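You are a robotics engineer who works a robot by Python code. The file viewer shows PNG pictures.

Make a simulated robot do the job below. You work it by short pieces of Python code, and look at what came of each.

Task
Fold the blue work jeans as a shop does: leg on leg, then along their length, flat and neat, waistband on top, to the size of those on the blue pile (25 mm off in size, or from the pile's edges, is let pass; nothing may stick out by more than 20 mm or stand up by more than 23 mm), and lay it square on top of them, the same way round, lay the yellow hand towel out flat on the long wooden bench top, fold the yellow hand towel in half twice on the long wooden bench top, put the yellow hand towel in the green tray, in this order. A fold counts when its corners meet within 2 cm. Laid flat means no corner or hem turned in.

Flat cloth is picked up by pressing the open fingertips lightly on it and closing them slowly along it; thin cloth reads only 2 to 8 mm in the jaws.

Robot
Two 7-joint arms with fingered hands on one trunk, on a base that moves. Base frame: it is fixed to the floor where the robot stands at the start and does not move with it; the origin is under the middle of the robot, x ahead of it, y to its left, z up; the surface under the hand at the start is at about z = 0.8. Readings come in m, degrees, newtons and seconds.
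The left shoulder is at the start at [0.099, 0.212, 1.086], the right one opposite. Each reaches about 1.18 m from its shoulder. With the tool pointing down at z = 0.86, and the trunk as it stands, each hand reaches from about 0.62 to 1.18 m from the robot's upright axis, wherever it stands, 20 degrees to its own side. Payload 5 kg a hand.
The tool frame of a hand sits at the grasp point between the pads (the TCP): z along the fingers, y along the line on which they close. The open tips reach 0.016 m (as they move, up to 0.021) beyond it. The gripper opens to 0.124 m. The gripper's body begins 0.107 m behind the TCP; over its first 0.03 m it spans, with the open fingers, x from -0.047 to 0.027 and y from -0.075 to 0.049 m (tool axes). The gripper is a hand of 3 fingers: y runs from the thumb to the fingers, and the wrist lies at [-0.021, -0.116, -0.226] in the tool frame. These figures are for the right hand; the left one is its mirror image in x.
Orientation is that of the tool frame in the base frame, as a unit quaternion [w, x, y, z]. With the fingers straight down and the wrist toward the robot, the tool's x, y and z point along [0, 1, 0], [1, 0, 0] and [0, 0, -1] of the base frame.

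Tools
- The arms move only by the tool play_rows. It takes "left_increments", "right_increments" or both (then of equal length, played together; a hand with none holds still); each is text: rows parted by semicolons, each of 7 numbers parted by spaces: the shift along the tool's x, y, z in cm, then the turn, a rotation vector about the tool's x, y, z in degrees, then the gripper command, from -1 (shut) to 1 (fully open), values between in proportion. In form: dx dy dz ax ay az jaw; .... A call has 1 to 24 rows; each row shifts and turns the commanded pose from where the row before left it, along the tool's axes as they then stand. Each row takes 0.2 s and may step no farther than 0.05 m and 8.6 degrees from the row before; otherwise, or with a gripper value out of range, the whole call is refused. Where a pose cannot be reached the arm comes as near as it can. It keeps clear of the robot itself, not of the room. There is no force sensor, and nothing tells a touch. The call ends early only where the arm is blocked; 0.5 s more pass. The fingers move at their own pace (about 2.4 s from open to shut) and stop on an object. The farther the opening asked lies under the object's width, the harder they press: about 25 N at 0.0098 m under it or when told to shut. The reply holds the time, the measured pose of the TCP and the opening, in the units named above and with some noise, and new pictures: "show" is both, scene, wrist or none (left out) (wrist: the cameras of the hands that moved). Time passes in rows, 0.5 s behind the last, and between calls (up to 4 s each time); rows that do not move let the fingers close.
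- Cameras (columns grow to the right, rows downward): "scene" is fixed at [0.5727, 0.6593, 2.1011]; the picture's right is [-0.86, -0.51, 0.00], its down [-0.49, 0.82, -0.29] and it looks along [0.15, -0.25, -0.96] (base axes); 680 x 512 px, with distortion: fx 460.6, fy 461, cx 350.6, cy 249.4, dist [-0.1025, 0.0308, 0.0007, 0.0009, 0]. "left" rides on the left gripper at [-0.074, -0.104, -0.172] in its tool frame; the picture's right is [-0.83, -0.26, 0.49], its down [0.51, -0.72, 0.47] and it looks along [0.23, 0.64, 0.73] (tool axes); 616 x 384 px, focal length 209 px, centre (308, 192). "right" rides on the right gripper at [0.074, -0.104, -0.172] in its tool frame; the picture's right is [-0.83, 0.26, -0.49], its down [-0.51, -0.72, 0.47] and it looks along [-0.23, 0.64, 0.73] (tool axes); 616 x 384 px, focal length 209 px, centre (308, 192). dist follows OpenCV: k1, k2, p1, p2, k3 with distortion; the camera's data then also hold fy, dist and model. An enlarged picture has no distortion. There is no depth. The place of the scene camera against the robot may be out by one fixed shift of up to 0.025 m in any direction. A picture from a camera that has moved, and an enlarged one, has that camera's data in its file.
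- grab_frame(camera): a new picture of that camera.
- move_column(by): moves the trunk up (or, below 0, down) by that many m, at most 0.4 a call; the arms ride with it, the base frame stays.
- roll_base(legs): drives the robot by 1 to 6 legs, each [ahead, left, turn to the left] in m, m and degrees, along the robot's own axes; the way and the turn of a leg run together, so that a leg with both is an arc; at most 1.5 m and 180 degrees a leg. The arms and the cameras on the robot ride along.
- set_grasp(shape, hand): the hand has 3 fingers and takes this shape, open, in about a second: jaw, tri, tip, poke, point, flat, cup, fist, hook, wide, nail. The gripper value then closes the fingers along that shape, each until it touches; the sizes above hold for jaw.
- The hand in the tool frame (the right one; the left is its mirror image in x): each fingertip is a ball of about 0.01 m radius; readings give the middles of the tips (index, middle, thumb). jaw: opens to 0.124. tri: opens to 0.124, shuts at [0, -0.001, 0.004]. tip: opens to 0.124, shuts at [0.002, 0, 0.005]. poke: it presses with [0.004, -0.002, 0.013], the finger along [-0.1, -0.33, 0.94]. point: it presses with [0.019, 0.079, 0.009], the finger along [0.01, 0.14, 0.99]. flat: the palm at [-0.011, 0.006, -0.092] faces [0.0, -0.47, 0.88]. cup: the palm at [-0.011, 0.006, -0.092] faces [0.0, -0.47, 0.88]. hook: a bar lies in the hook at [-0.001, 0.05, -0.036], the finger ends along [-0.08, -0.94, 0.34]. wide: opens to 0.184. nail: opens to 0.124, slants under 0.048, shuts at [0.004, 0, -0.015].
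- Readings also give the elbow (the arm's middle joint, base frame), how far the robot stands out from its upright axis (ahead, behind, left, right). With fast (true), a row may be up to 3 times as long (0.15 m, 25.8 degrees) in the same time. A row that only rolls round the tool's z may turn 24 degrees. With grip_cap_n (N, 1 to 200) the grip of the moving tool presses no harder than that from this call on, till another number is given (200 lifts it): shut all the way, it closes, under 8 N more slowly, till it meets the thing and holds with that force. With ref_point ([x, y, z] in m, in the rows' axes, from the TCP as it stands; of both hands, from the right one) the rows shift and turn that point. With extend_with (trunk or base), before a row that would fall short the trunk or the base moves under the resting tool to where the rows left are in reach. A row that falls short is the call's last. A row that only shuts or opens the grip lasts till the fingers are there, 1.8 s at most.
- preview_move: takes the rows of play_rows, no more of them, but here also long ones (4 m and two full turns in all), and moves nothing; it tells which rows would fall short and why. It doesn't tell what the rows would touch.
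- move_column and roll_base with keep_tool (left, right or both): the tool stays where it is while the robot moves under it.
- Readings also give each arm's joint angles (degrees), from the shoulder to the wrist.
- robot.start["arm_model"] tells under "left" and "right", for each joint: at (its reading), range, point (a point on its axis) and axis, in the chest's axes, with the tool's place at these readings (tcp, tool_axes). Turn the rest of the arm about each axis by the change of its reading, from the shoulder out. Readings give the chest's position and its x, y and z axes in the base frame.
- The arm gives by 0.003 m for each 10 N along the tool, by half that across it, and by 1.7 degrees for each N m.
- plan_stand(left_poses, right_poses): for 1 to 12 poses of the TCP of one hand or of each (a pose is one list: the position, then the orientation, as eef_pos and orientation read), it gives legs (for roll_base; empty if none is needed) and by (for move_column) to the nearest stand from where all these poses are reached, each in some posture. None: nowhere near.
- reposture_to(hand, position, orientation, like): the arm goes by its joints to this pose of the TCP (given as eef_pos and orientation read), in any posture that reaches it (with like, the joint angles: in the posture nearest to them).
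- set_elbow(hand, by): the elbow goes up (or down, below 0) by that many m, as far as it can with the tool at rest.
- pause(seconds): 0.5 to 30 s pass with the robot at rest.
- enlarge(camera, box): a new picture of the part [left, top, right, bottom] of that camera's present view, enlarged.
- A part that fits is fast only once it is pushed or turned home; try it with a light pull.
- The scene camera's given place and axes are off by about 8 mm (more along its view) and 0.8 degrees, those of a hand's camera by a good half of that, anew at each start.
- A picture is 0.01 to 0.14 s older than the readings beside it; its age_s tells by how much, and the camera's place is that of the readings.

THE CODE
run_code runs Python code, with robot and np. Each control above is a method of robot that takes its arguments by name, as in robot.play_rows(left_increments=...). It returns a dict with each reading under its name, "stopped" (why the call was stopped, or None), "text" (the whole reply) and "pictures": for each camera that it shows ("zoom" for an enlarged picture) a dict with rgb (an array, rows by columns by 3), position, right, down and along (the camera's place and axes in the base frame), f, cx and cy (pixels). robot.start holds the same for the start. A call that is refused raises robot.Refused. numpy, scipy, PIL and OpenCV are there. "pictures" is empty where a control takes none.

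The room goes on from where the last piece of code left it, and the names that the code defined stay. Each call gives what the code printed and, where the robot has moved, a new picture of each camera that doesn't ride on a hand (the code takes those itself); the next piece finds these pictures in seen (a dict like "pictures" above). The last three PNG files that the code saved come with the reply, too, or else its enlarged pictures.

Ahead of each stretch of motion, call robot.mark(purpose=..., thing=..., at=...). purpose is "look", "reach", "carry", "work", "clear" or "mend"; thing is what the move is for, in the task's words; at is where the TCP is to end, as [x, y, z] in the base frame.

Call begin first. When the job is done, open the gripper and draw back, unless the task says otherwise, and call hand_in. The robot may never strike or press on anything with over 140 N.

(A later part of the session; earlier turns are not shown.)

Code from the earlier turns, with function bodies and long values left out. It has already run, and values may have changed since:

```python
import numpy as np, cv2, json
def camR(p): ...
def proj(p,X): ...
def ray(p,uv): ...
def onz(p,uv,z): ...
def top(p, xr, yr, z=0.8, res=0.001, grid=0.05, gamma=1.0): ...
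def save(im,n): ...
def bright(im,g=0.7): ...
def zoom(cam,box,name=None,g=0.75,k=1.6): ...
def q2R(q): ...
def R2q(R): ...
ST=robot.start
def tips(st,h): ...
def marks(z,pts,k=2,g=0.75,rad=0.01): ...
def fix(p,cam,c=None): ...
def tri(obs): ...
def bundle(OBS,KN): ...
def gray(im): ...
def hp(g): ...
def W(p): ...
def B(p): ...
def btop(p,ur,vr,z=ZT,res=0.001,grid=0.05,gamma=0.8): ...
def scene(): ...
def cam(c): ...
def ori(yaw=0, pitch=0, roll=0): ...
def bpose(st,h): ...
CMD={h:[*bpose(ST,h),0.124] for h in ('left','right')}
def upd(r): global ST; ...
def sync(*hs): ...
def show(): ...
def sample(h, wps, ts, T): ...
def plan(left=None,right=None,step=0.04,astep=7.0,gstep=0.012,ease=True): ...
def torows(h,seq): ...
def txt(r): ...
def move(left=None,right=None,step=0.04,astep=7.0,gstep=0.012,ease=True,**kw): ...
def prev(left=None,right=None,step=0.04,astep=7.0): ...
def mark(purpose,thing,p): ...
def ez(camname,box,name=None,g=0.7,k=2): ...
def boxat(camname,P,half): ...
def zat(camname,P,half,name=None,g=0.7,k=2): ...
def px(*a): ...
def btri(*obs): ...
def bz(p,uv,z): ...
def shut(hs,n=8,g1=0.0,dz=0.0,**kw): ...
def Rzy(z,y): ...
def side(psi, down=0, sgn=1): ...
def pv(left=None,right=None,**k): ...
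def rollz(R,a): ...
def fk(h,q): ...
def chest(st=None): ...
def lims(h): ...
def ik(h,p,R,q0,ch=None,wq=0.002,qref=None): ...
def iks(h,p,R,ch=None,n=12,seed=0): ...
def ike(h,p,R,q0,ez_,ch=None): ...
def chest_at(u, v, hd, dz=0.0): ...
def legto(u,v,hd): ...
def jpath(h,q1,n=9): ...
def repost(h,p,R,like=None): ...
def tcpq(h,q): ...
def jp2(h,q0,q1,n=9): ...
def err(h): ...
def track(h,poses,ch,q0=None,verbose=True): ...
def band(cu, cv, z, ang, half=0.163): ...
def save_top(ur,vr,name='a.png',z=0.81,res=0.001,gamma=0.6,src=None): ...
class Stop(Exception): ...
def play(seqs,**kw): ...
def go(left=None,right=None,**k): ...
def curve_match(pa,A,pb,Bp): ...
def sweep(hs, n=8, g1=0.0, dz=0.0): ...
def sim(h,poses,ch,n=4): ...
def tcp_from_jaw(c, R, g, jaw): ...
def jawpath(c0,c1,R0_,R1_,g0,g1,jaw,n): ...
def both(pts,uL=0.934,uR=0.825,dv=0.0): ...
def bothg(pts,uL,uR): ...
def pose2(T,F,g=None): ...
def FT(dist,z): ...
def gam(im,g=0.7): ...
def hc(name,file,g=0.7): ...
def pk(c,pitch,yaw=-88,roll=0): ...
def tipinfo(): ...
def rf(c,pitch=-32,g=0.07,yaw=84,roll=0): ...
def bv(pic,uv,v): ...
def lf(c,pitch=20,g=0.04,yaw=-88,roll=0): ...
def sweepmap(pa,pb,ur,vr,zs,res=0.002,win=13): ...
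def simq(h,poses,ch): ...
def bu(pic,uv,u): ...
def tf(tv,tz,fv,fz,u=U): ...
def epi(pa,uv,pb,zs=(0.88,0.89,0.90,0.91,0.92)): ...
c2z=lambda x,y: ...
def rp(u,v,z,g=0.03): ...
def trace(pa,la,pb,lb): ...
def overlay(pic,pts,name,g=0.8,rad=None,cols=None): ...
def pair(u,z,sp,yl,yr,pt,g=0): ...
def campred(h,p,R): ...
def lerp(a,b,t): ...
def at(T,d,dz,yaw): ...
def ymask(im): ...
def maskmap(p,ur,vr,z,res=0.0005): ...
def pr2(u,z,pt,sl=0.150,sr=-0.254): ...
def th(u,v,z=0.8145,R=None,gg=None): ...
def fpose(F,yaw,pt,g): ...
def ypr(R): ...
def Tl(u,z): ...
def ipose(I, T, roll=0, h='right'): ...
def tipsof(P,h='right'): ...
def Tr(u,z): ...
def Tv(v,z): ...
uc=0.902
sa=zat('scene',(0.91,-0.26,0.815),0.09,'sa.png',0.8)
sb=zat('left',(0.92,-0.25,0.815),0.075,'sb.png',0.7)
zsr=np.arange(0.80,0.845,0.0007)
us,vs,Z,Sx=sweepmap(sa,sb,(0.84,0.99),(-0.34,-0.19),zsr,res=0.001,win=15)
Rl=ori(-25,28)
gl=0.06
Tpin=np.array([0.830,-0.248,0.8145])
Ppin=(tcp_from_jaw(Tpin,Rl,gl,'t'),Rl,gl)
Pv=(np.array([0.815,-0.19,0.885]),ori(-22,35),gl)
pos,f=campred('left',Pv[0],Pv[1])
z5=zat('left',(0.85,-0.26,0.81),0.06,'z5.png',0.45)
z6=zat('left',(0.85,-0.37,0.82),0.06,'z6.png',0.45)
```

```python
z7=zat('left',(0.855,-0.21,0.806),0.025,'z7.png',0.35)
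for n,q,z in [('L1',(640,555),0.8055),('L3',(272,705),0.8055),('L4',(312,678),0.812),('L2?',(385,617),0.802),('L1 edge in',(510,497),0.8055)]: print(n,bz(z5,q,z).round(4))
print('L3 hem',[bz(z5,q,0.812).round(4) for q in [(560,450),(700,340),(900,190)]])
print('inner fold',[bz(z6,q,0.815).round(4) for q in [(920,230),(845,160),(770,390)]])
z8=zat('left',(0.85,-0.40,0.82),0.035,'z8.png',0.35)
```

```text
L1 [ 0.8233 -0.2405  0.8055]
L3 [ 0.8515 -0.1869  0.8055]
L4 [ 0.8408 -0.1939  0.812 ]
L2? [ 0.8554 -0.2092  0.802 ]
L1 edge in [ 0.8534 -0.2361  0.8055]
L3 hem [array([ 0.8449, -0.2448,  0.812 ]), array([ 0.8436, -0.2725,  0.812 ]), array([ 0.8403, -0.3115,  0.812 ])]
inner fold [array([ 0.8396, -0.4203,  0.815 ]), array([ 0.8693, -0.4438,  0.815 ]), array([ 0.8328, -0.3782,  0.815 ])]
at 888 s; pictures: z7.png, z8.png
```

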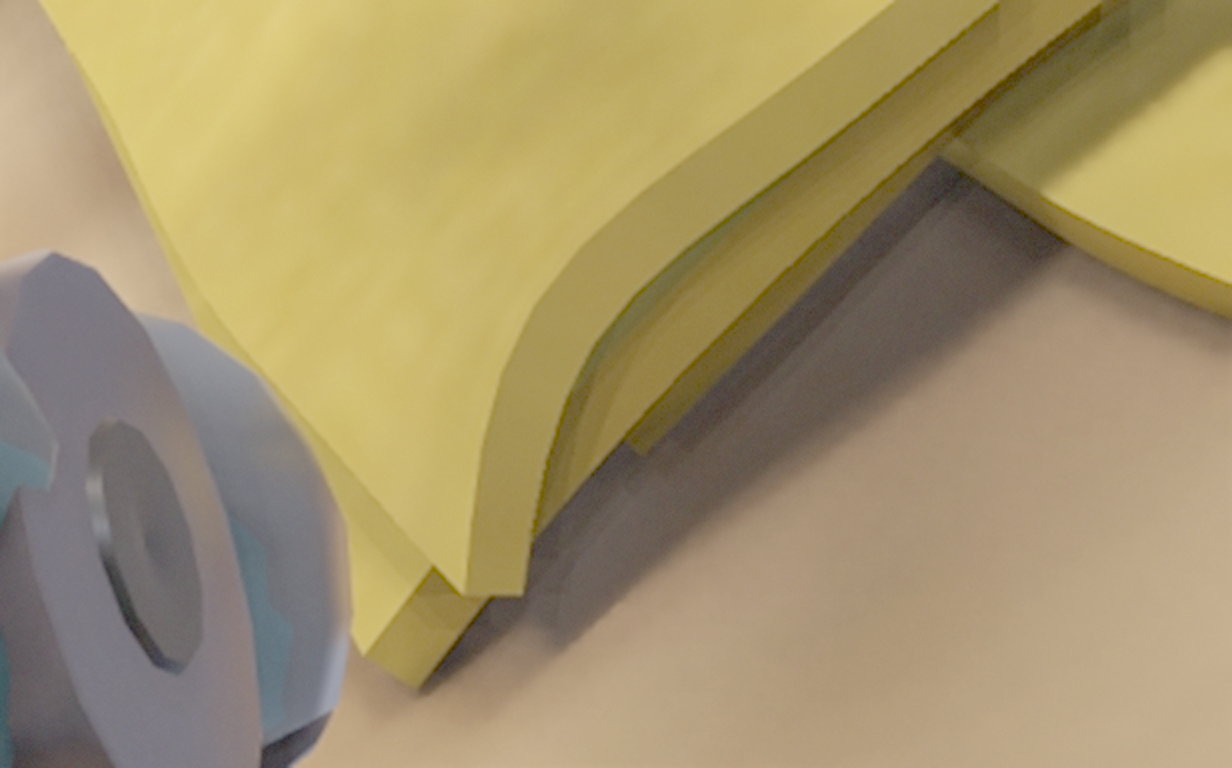

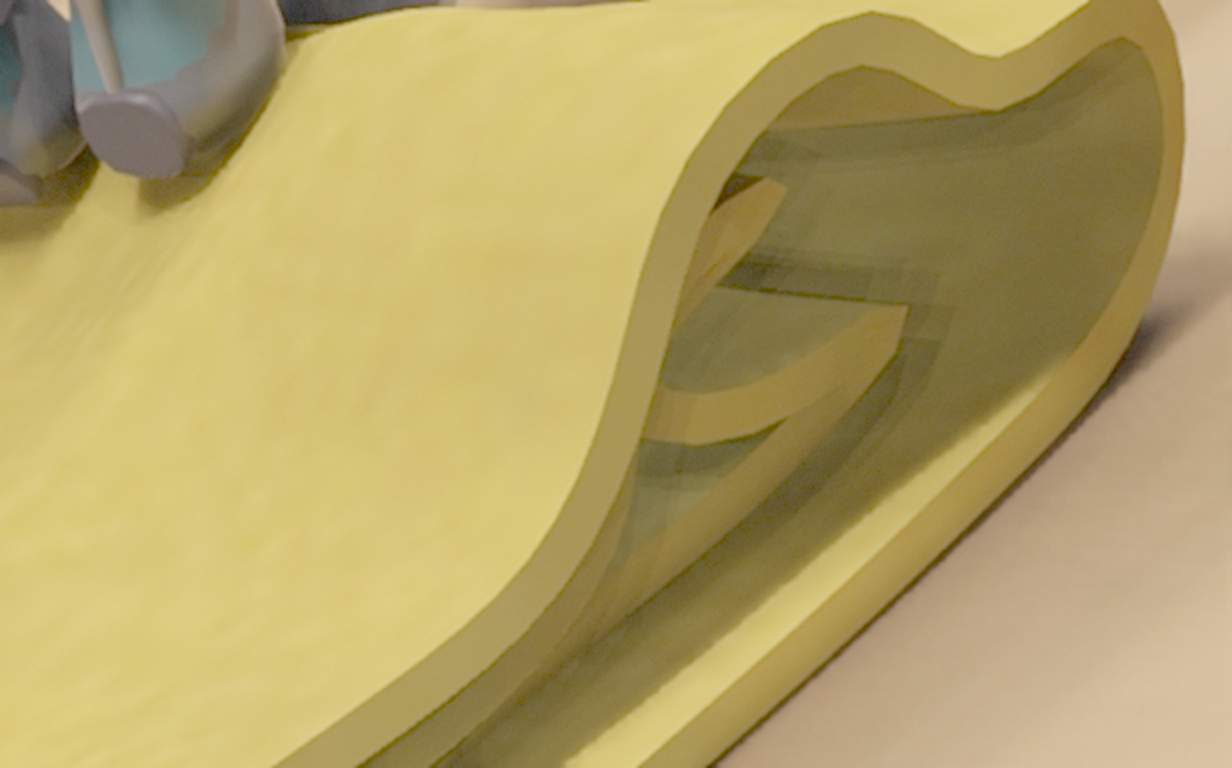

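```python
r=upd(robot.set_elbow(hand='left',by=0.14)); show()
Rl=ori(-30,26); gl=0.06
Tpin=np.array([0.8275,-0.252,0.8135])
Ppin=(tcp_from_jaw(Tpin,Rl,gl,'t'),Rl,gl)
go(left=[(Ppin[0]+[0,0.003,0.02],Rl,gl)],step=0.02); show()
print([B(t).round(4) for t in tips(ST,'left')],err('left'))
z5=zat('left',(0.84,-0.24,0.81),0.06,'z5.png',0.45)
zs=zat('scene',(0.88,-0.28,0.82),0.13,'zs.png',0.7)
```

```text
left p [ 0.8184 -0.1886  0.8846] err [ 3.4  1.4 -0.4] ang 0.3 open 0.0586 q [104.2, 27.8, -95.2, 117.5, -2.2, -68.4, 87.9] elb [0.59 0.35 1.05]
right p [ 0.9028 -0.4216  0.8471] err [ 0.8 -1.6 -2.9] ang 0.2 open 0.0105 q [90.2, 46.0, -55.7, 45.5, 143.8, -93.0, -97.9] elb [ 0.49 -0.58  1.01]
base [ 0.0916 -0.0535] 0.7000000000000011 trunk [-0.374, 0.189] t 889.5 stopped None
left p [ 0.8593 -0.2652  0.8548] err [1.8 1.1 1.1] ang 0.4 open 0.0586 q [108.4, 19.1, -96.3, 102.9, 13.6, -55.7, 80.1] elb [0.62 0.29 1.07]
right p [ 0.9029 -0.4214  0.8476] err [ 0.9 -1.4 -2.4] ang 0.3 open 0.0105 q [90.3, 46.1, -55.6, 45.7, 143.8, -93.0, -97.8] elb [ 0.49 -0.58  1.01]
base [ 0.0916 -0.0534] 0.7000000000000011 trunk [-0.374, 0.189] t 891.1 stopped None
[array([ 0.8875, -0.2913,  0.8672]), array([ 0.9003, -0.2697,  0.8684]), array([ 0.8289, -0.2476,  0.8337])] [0.0018 0.0011 0.0011]
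at 891 s; pictures: scene, z5.png, zs.png
```

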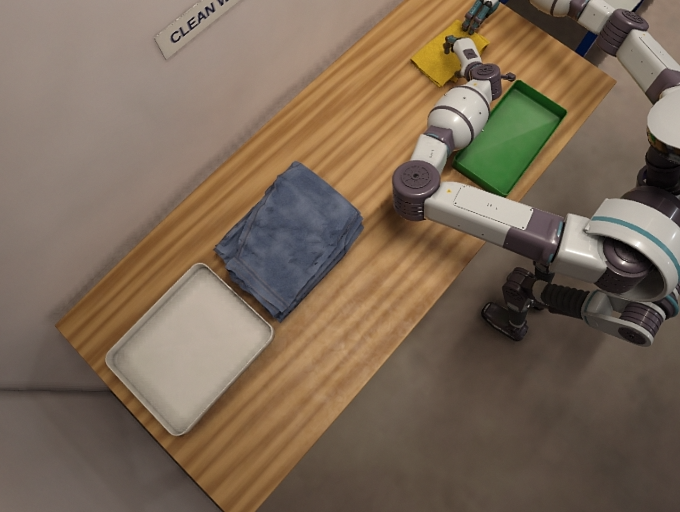

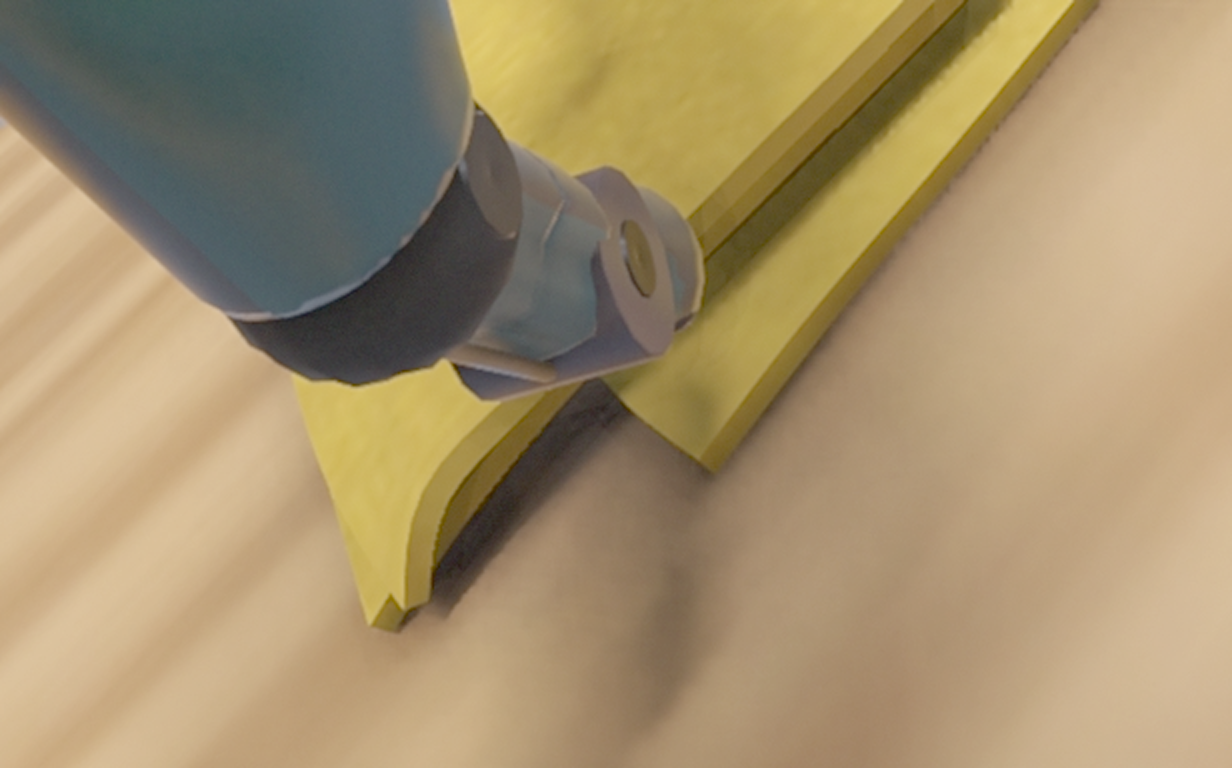

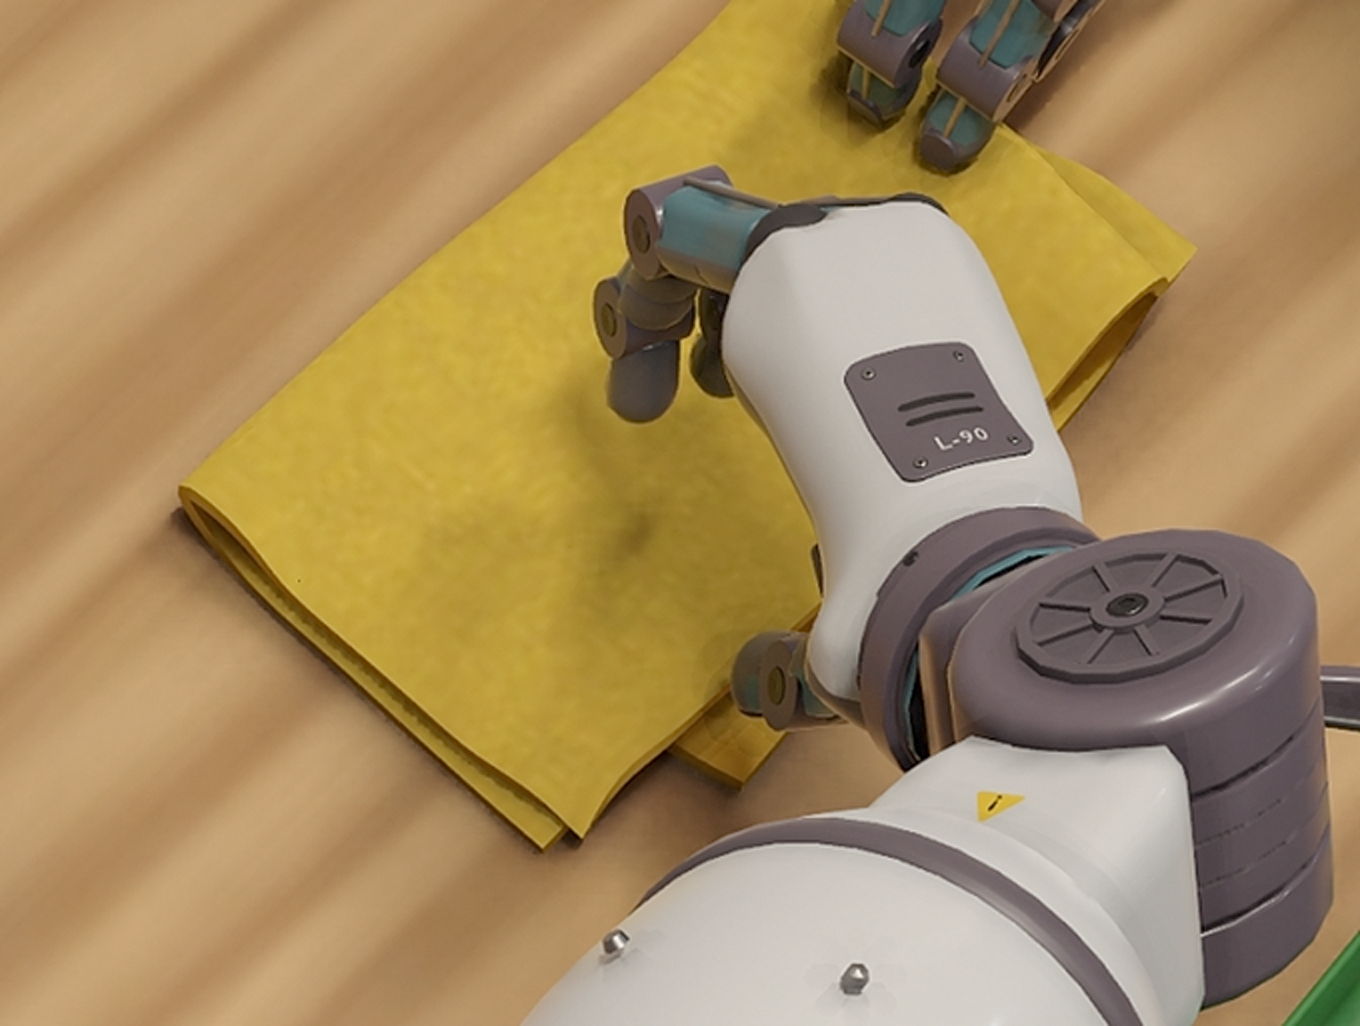

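```python
Tpin=np.array([0.829,-0.257,0.8135])
Ppin=(tcp_from_jaw(Tpin,Rl,gl,'t'),Rl,gl)
go(left=[(Ppin[0]+[-0.002,0,0.008],Rl,gl),Ppin],step=0.006)
print([B(t).round(4) for t in tips(ST,'left')],err('left'))
go(right=[(np.array([0.888,-0.452,0.845]),ori(93,40),0)],step=0.006,astep=2); show()
z5=zat('left',(0.84,-0.24,0.81),0.06,'z5.png',0.45)
z6=zat('left',(0.84,-0.38,0.82),0.08,'z6.png',0.45)
zs=zat('scene',(0.89,-0.31,0.82),0.14,'zs.png',0.7)
```

```text
[array([ 0.8867, -0.3006,  0.8473]), array([ 0.8994, -0.279 ,  0.8484]), array([ 0.8289, -0.2573,  0.8151])] [-0.0006 -0.0002  0.0012]
left p [ 0.8588 -0.2747  0.8345] err [-0.2 -0.4  0.8] ang 0.4 open 0.0591 q [107.1, 17.9, -97.0, 101.3, 11.7, -55.2, 81.1] elb [0.62 0.28 1.06]
right p [ 0.8881 -0.4532  0.8436] err [ 0.1 -1.2 -1.4] ang 0.3 open 0.0105 q [91.2, 45.5, -55.2, 40.2, 142.4, -99.8, -100.8] elb [ 0.5  -0.58  1.02]
base [ 0.0916 -0.0535] 0.7000000000000011 trunk [-0.374, 0.189] t 894.2 stopped None
at 894 s; pictures: scene, z5.png, z6.png, zs.png
```

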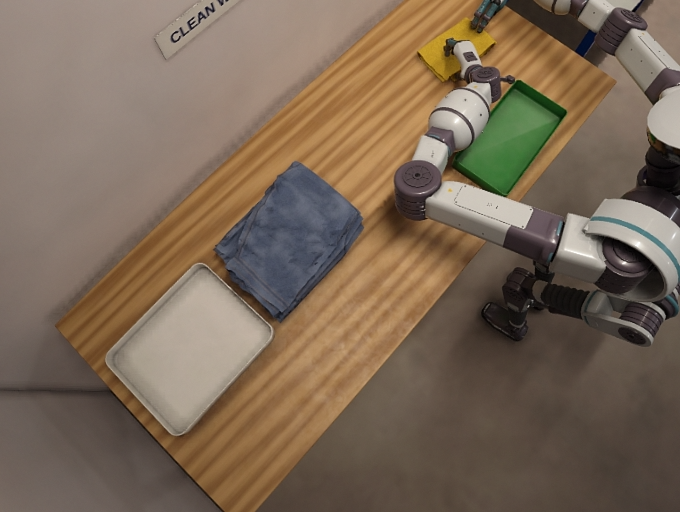

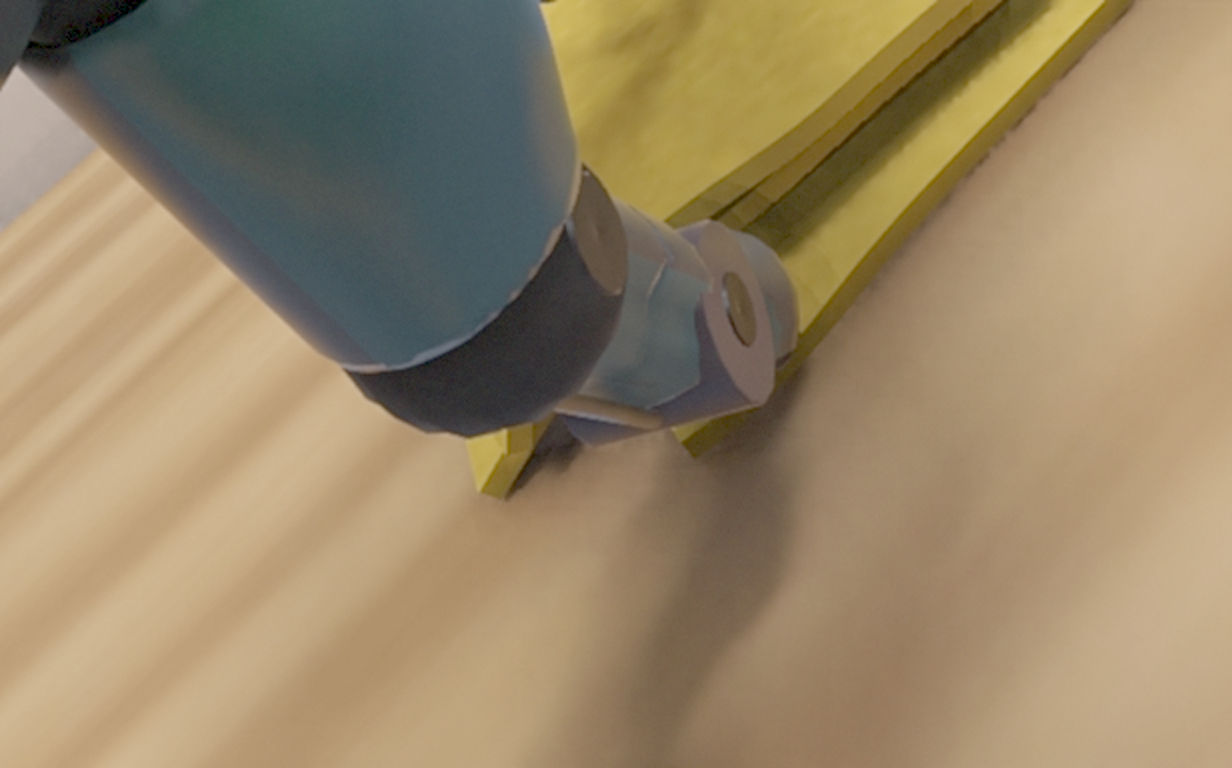

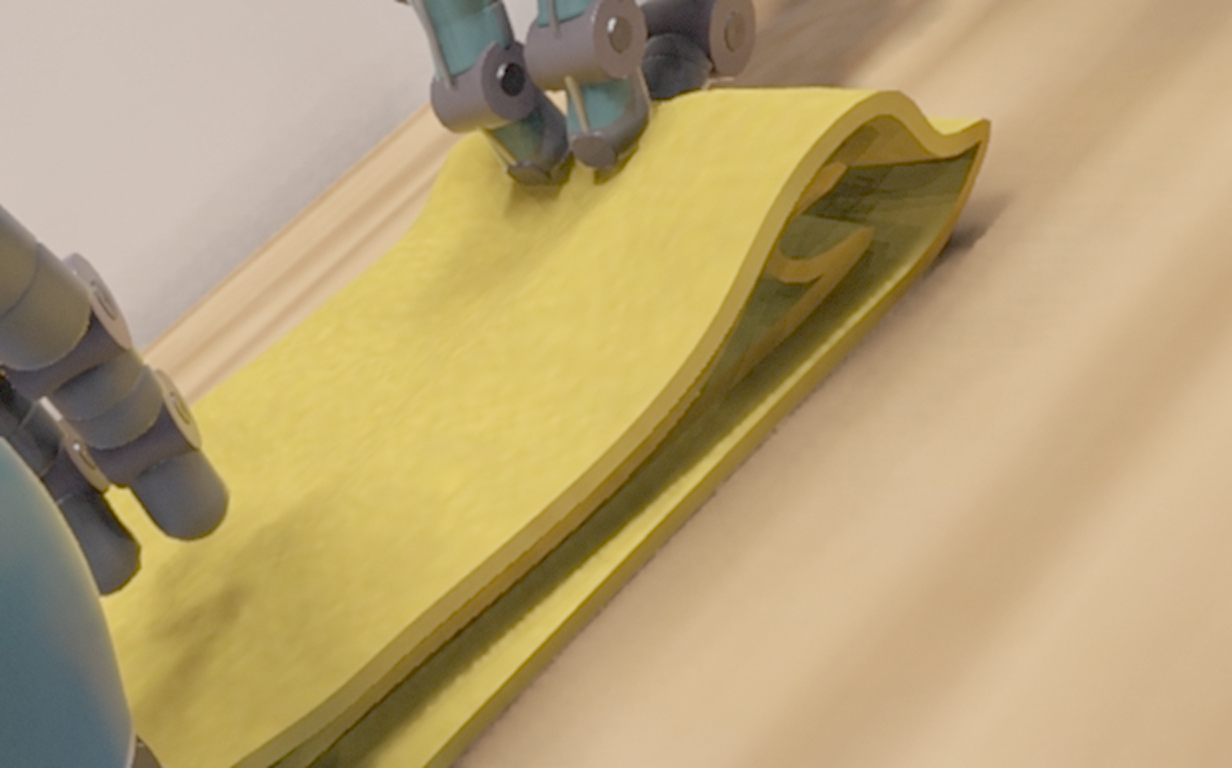

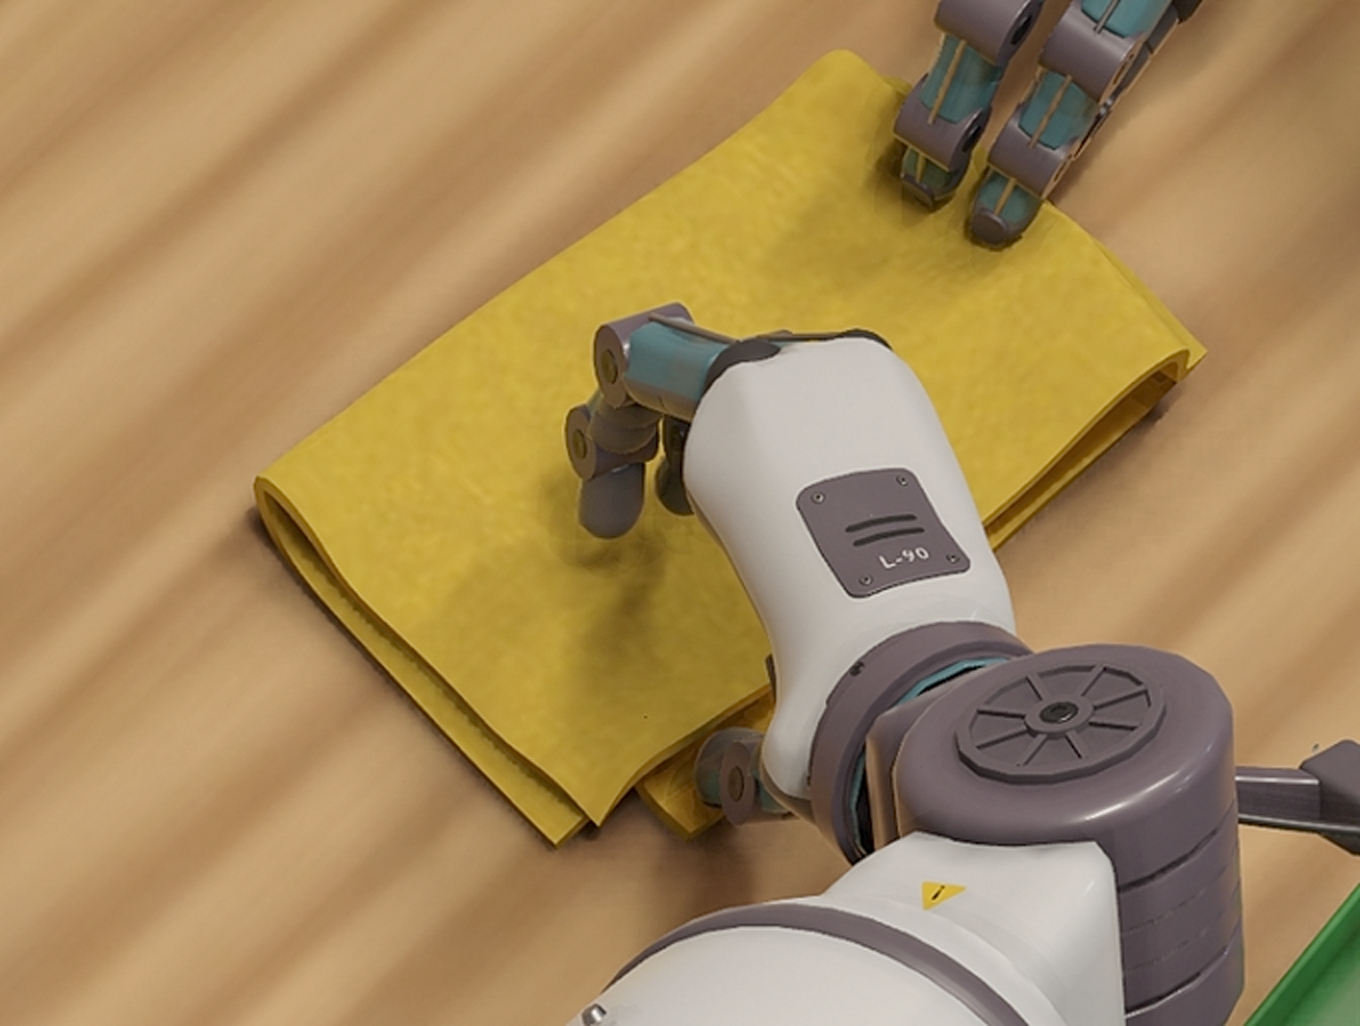

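```python
for n,q,z in [('L1',(692,833),0.8055),('L1in',(640,790),0.8055),('L3',(555,840),0.8055),('L4',(598,822),0.813),('cL',(256,480),0.818),('far top',(840,50),0.85),('apex',(1207,355),0.83)]: print(n,bz(zs,q,z).round(4))
print('L3',btri((zs,(555,840)),(z5,(480,488))),'L4',btri((zs,(598,822)),(z5,(508,452))))
save(btop(zs,(0.78,1.03),(-0.52,-0.17),z=0.81,res=0.0004,gamma=0.9),'top.png')
za=zat('scene',(0.86,-0.235,0.81),0.04,'za.png',0.5)
```

```text
L1 [ 0.8269 -0.2401  0.8055]
L1in [ 0.8472 -0.2417  0.8055]
L3 [ 0.8549 -0.2117  0.8055]
L4 [ 0.8471 -0.2192  0.813 ]
cL [ 0.9935 -0.2416  0.818 ]
far top [ 0.9487 -0.4512  0.85  ]
apex [ 0.809  -0.4539  0.83  ]
L3 (array([ 0.8555, -0.2127,  0.8042]), [array([-0., -1.]), array([0., 1.])]) L4 (array([ 0.8479, -0.2211,  0.8108]), [array([-0., -1.]), array([0., 1.])])
at 894 s; pictures: top.png, za.png
```

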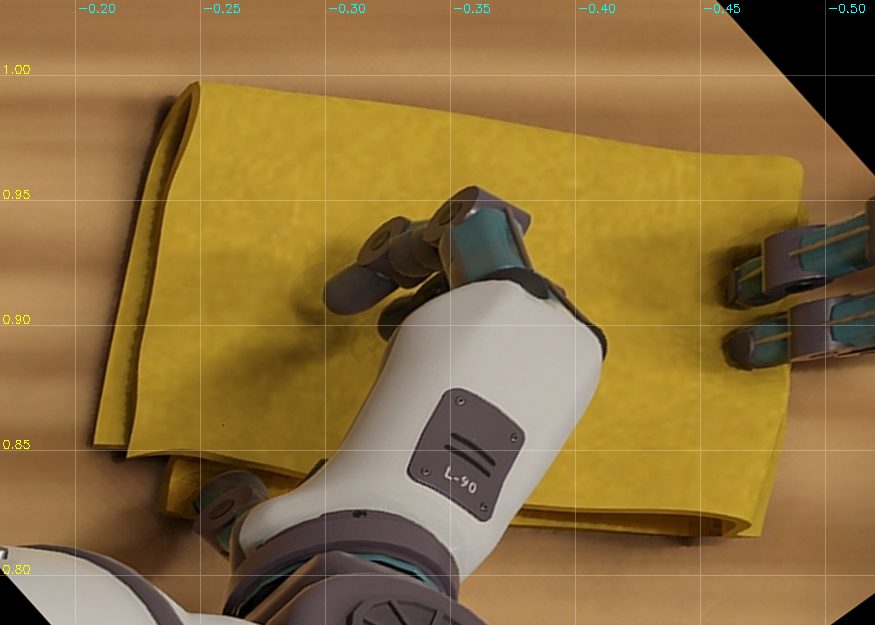

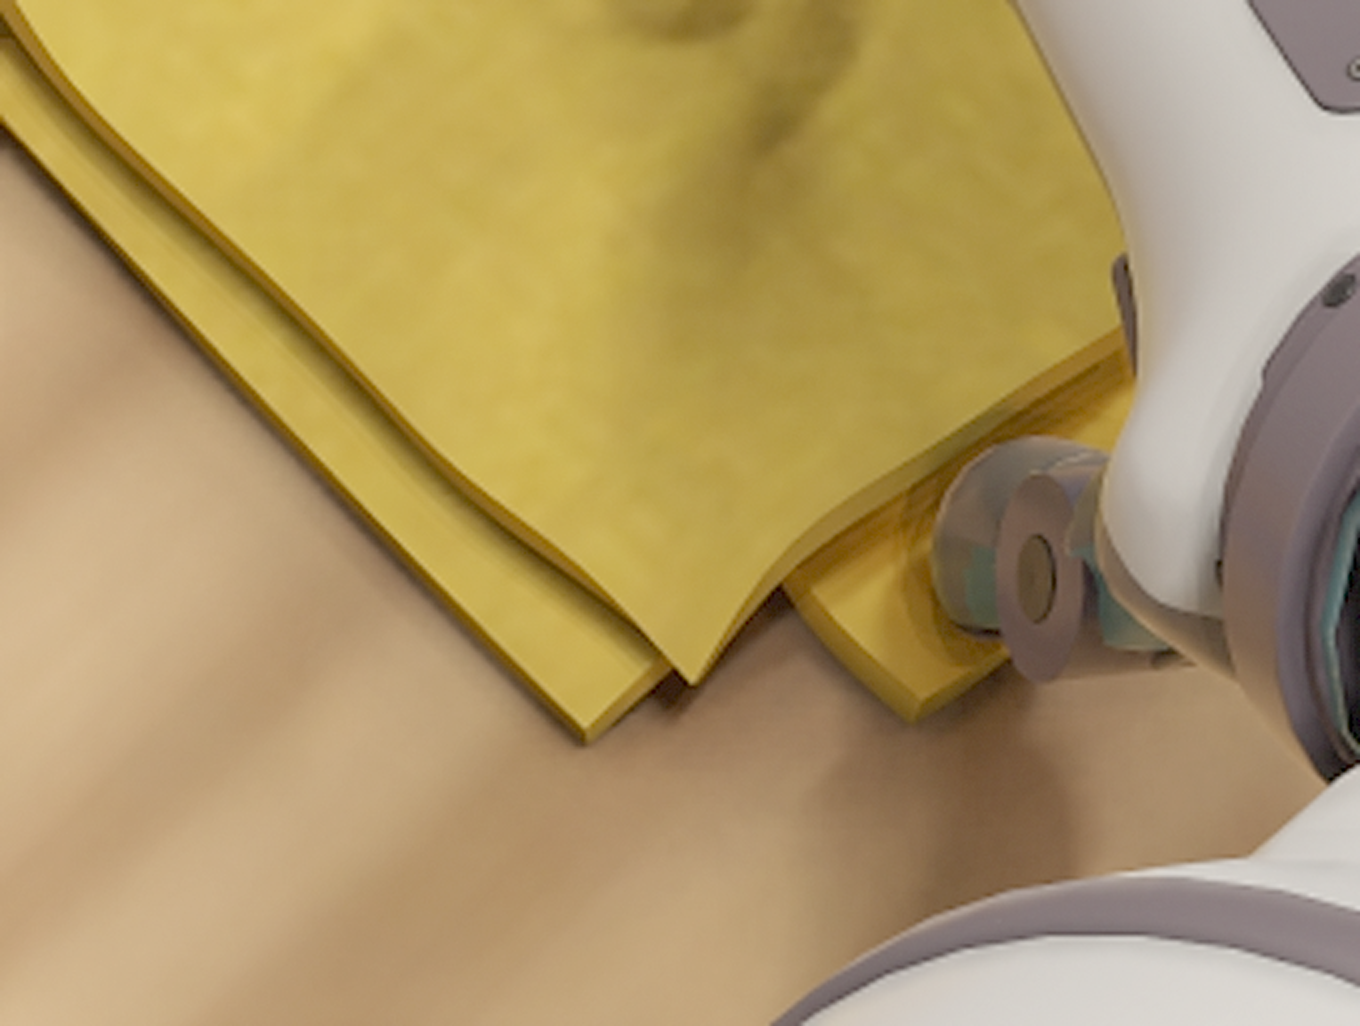

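```python
go(right=[(np.array([0.930,-0.462,0.842]),ori(96,40),0)],step=0.007,astep=2); show()
z5=zat('left',(0.84,-0.25,0.81),0.06,'z5.png',0.45)
za=zat('scene',(0.86,-0.245,0.81),0.04,'za.png',0.5)
zs=zat('scene',(0.89,-0.32,0.82),0.14,None,0.7)
save(btop(zs,(0.78,1.03),(-0.52,-0.17),z=0.81,res=0.0004,gamma=0.9),'top.png')
```

```text
Traceback (most recent call last):
  File "code365", line 1, in <module>
    go(right=[(np.array([0.930,-0.462,0.842]),ori(96,40),0)],step=0.007,astep=2); show()
    ~~^^^^^^^^^^^^^^^^^^^^^^^^^^^^^^^^^^^^^^^^^^^^^^^^^^^^^^^^^^^^^^^^^^^^^^^^^^
  File "code76", line 12, in go
    if 'every row is in reach' not in t: raise Stop('NOT MOVED: '+t)
                                         ^^^^^^^^^^^^^^^^^^^^^^^^^^^
Stop: NOT MOVED: 8 rows: right hand would fall short: row 6, 7, 8 (row 6: the arm is stretched; short by 0.006 m and 0.0 degrees; the last pose is in reach with the trunk moved by -0.05 m)
at 894 s; pictures: scene
```

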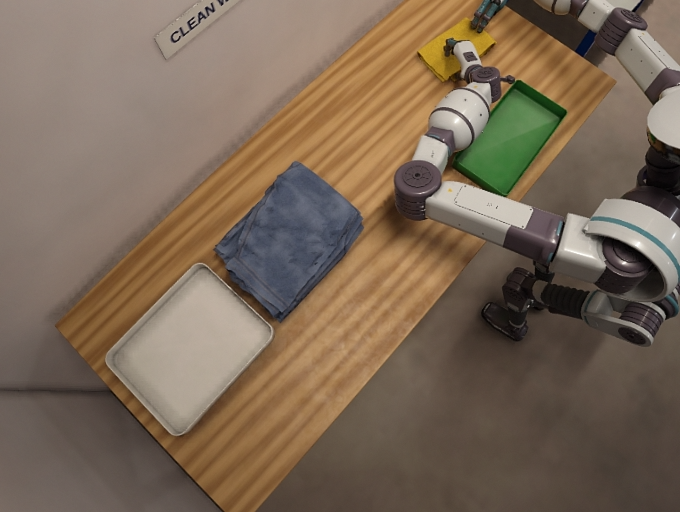

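```python
Pv=(np.array([0.825,-0.215,0.862]),ori(-15,30),0.045)
pos,f=campred('left',Pv[0],Pv[1]); print(pos,f([0.827,-0.24,0.805]),f([0.855,-0.212,0.81]))
go(left=[(CMD['left'][0]+[-0.004,0.002,0.014],Rl,gl),Pv],step=0.015); show()
z5=zat('left',(0.85,-0.24,0.81),0.04,'z5.png',0.4)
za=zat('scene',(0.86,-0.245,0.81),0.05,'za.png',0.5)
```

```text
[ 0.6358 -0.2409  0.959 ] [351. 258.] [321. 256.]
left p [ 0.8254 -0.2143  0.863 ] err [0.4 0.7 1. ] ang 0.3 open 0.0453 q [104.5, 21.0, -95.1, 112.4, 3.8, -76.5, 89.1] elb [0.61 0.3  1.04]
right p [ 0.8882 -0.4532  0.8436] err [ 0.2 -1.2 -1.4] ang 0.3 open 0.0105 q [91.2, 45.5, -55.2, 40.4, 142.4, -99.8, -100.7] elb [ 0.5  -0.58  1.02]
base [ 0.0916 -0.0535] 0.7000000000000011 trunk [-0.374, 0.189] t 896.3 stopped None
at 896 s; pictures: scene, z5.png, za.png
```

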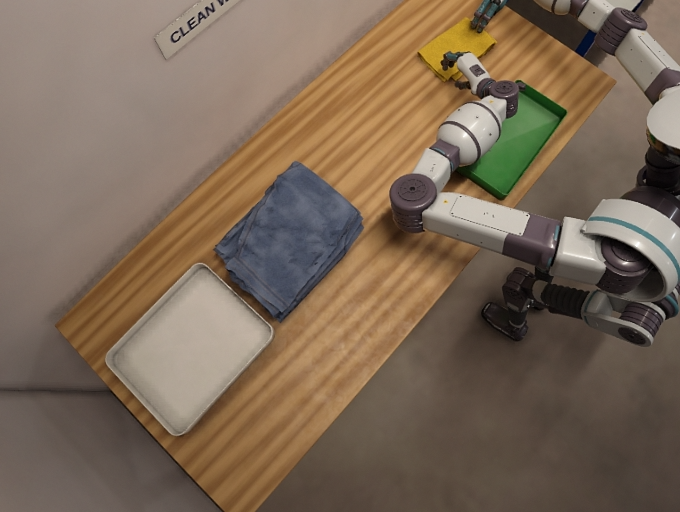

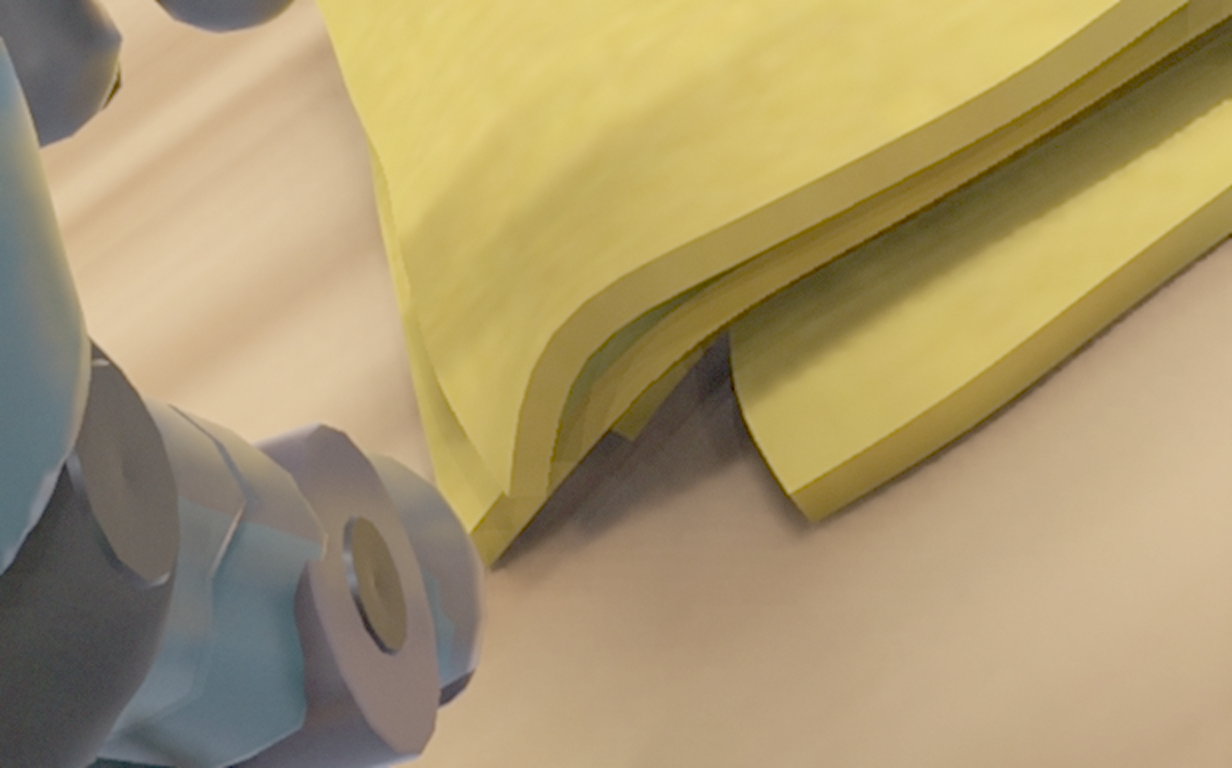

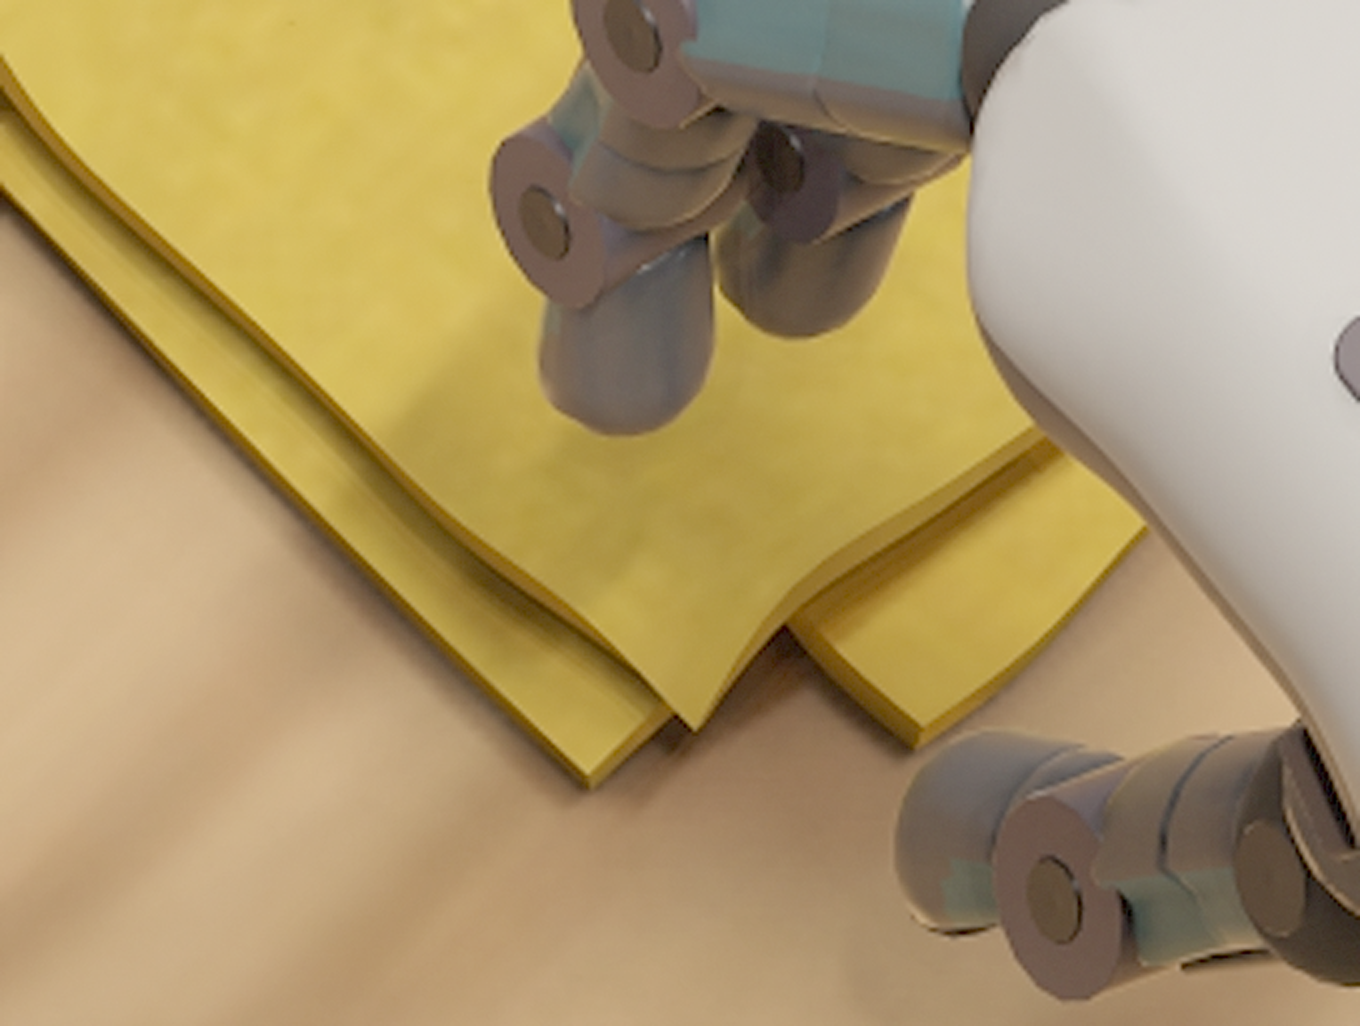

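```python
show()
s=scene(); save(s['rgb'],'scene.png')
pl=hc('left','l.png'); pr=hc('right','r.png')
```

```text
left p [ 0.8254 -0.2143  0.863 ] err [0.4 0.7 1. ] ang 0.3 open 0.0453 q [104.5, 21.0, -95.1, 112.4, 3.8, -76.5, 89.1] elb [0.61 0.3  1.04]
right p [ 0.8882 -0.4532  0.8436] err [ 0.2 -1.2 -1.4] ang 0.3 open 0.0105 q [91.2, 45.5, -55.2, 40.4, 142.4, -99.8, -100.7] elb [ 0.5  -0.58  1.02]
base [ 0.0916 -0.0535] 0.7000000000000011 trunk [-0.374, 0.189] t 896.3 stopped None
at 896 s; pictures: scene.png, l.png, r.png
```

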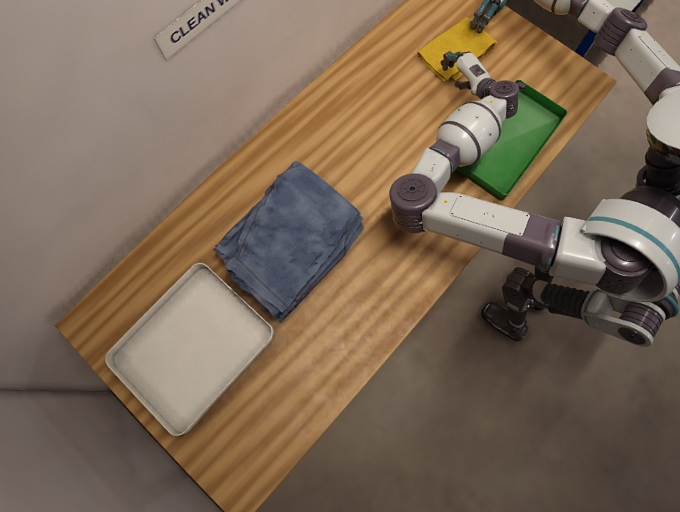

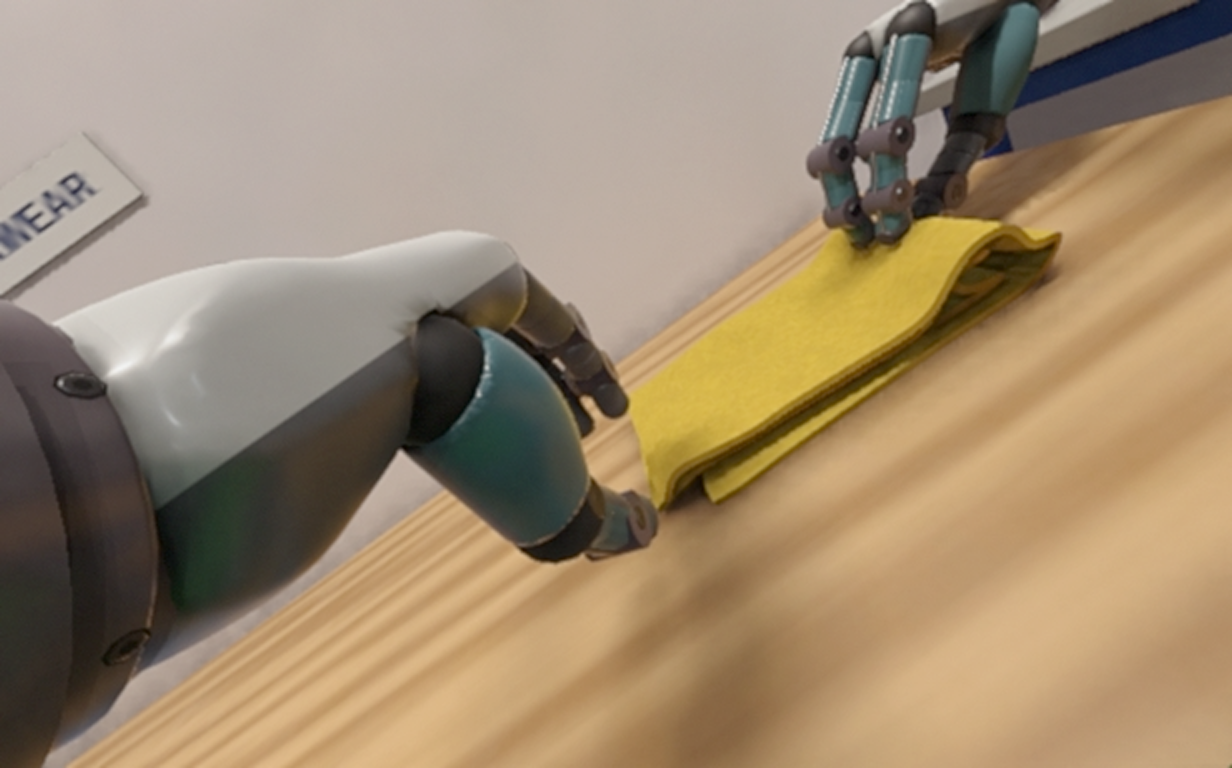

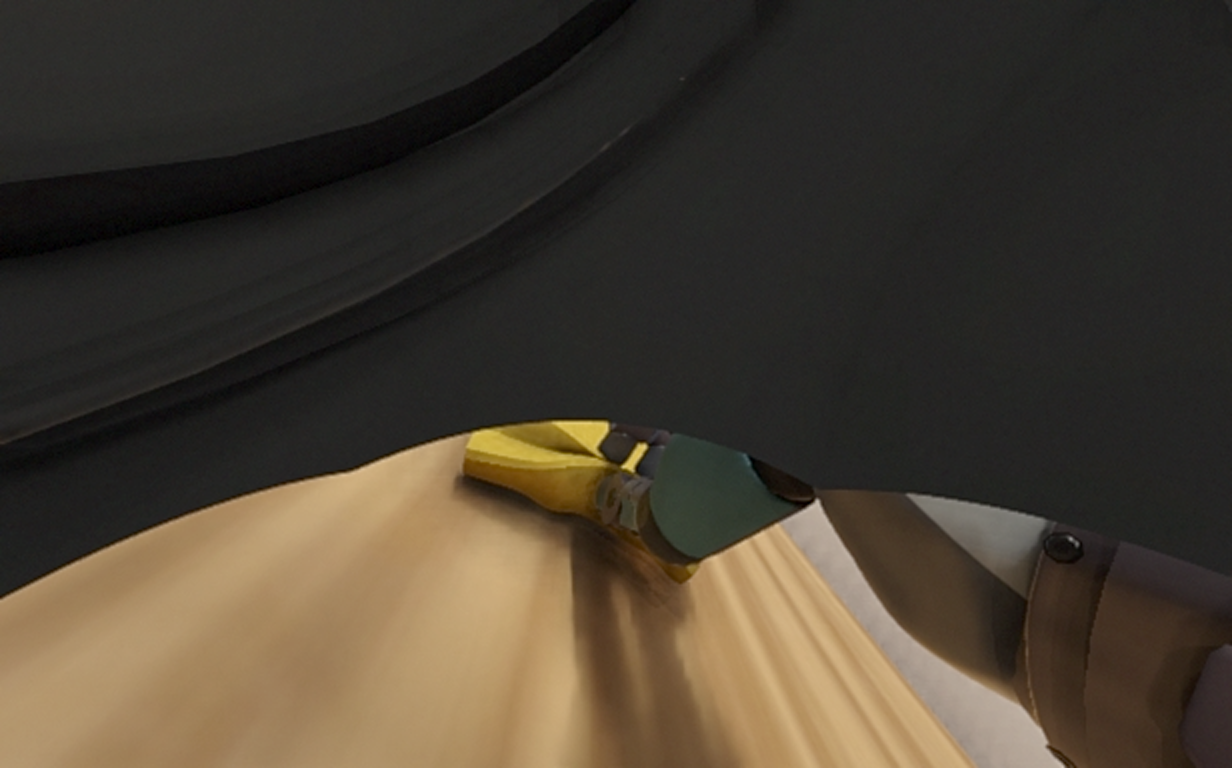

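```python
zl=zat('left',[0.85,-0.25,0.81],0.06,'zl.png')
zl2=zat('left',[0.86,-0.35,0.82],0.15,'zl2.png')
zs=zat('scene',[0.90,-0.34,0.81],0.17,'zs.png')
print(np.array([B(t) for t in tips(ST,'left')]))
print(np.array([B(t) for t in tips(ST,'right')]))
```

```text
[[ 0.8521 -0.2314  0.875 ]
 [ 0.8588 -0.2064  0.875 ]
 [ 0.799  -0.2091  0.8432]]
[[ 0.8779 -0.4389  0.849 ]
 [ 0.9026 -0.4377  0.8495]
 [ 0.8864 -0.4597  0.8355]]
at 896 s; pictures: zl.png, zl2.png, zs.png
```

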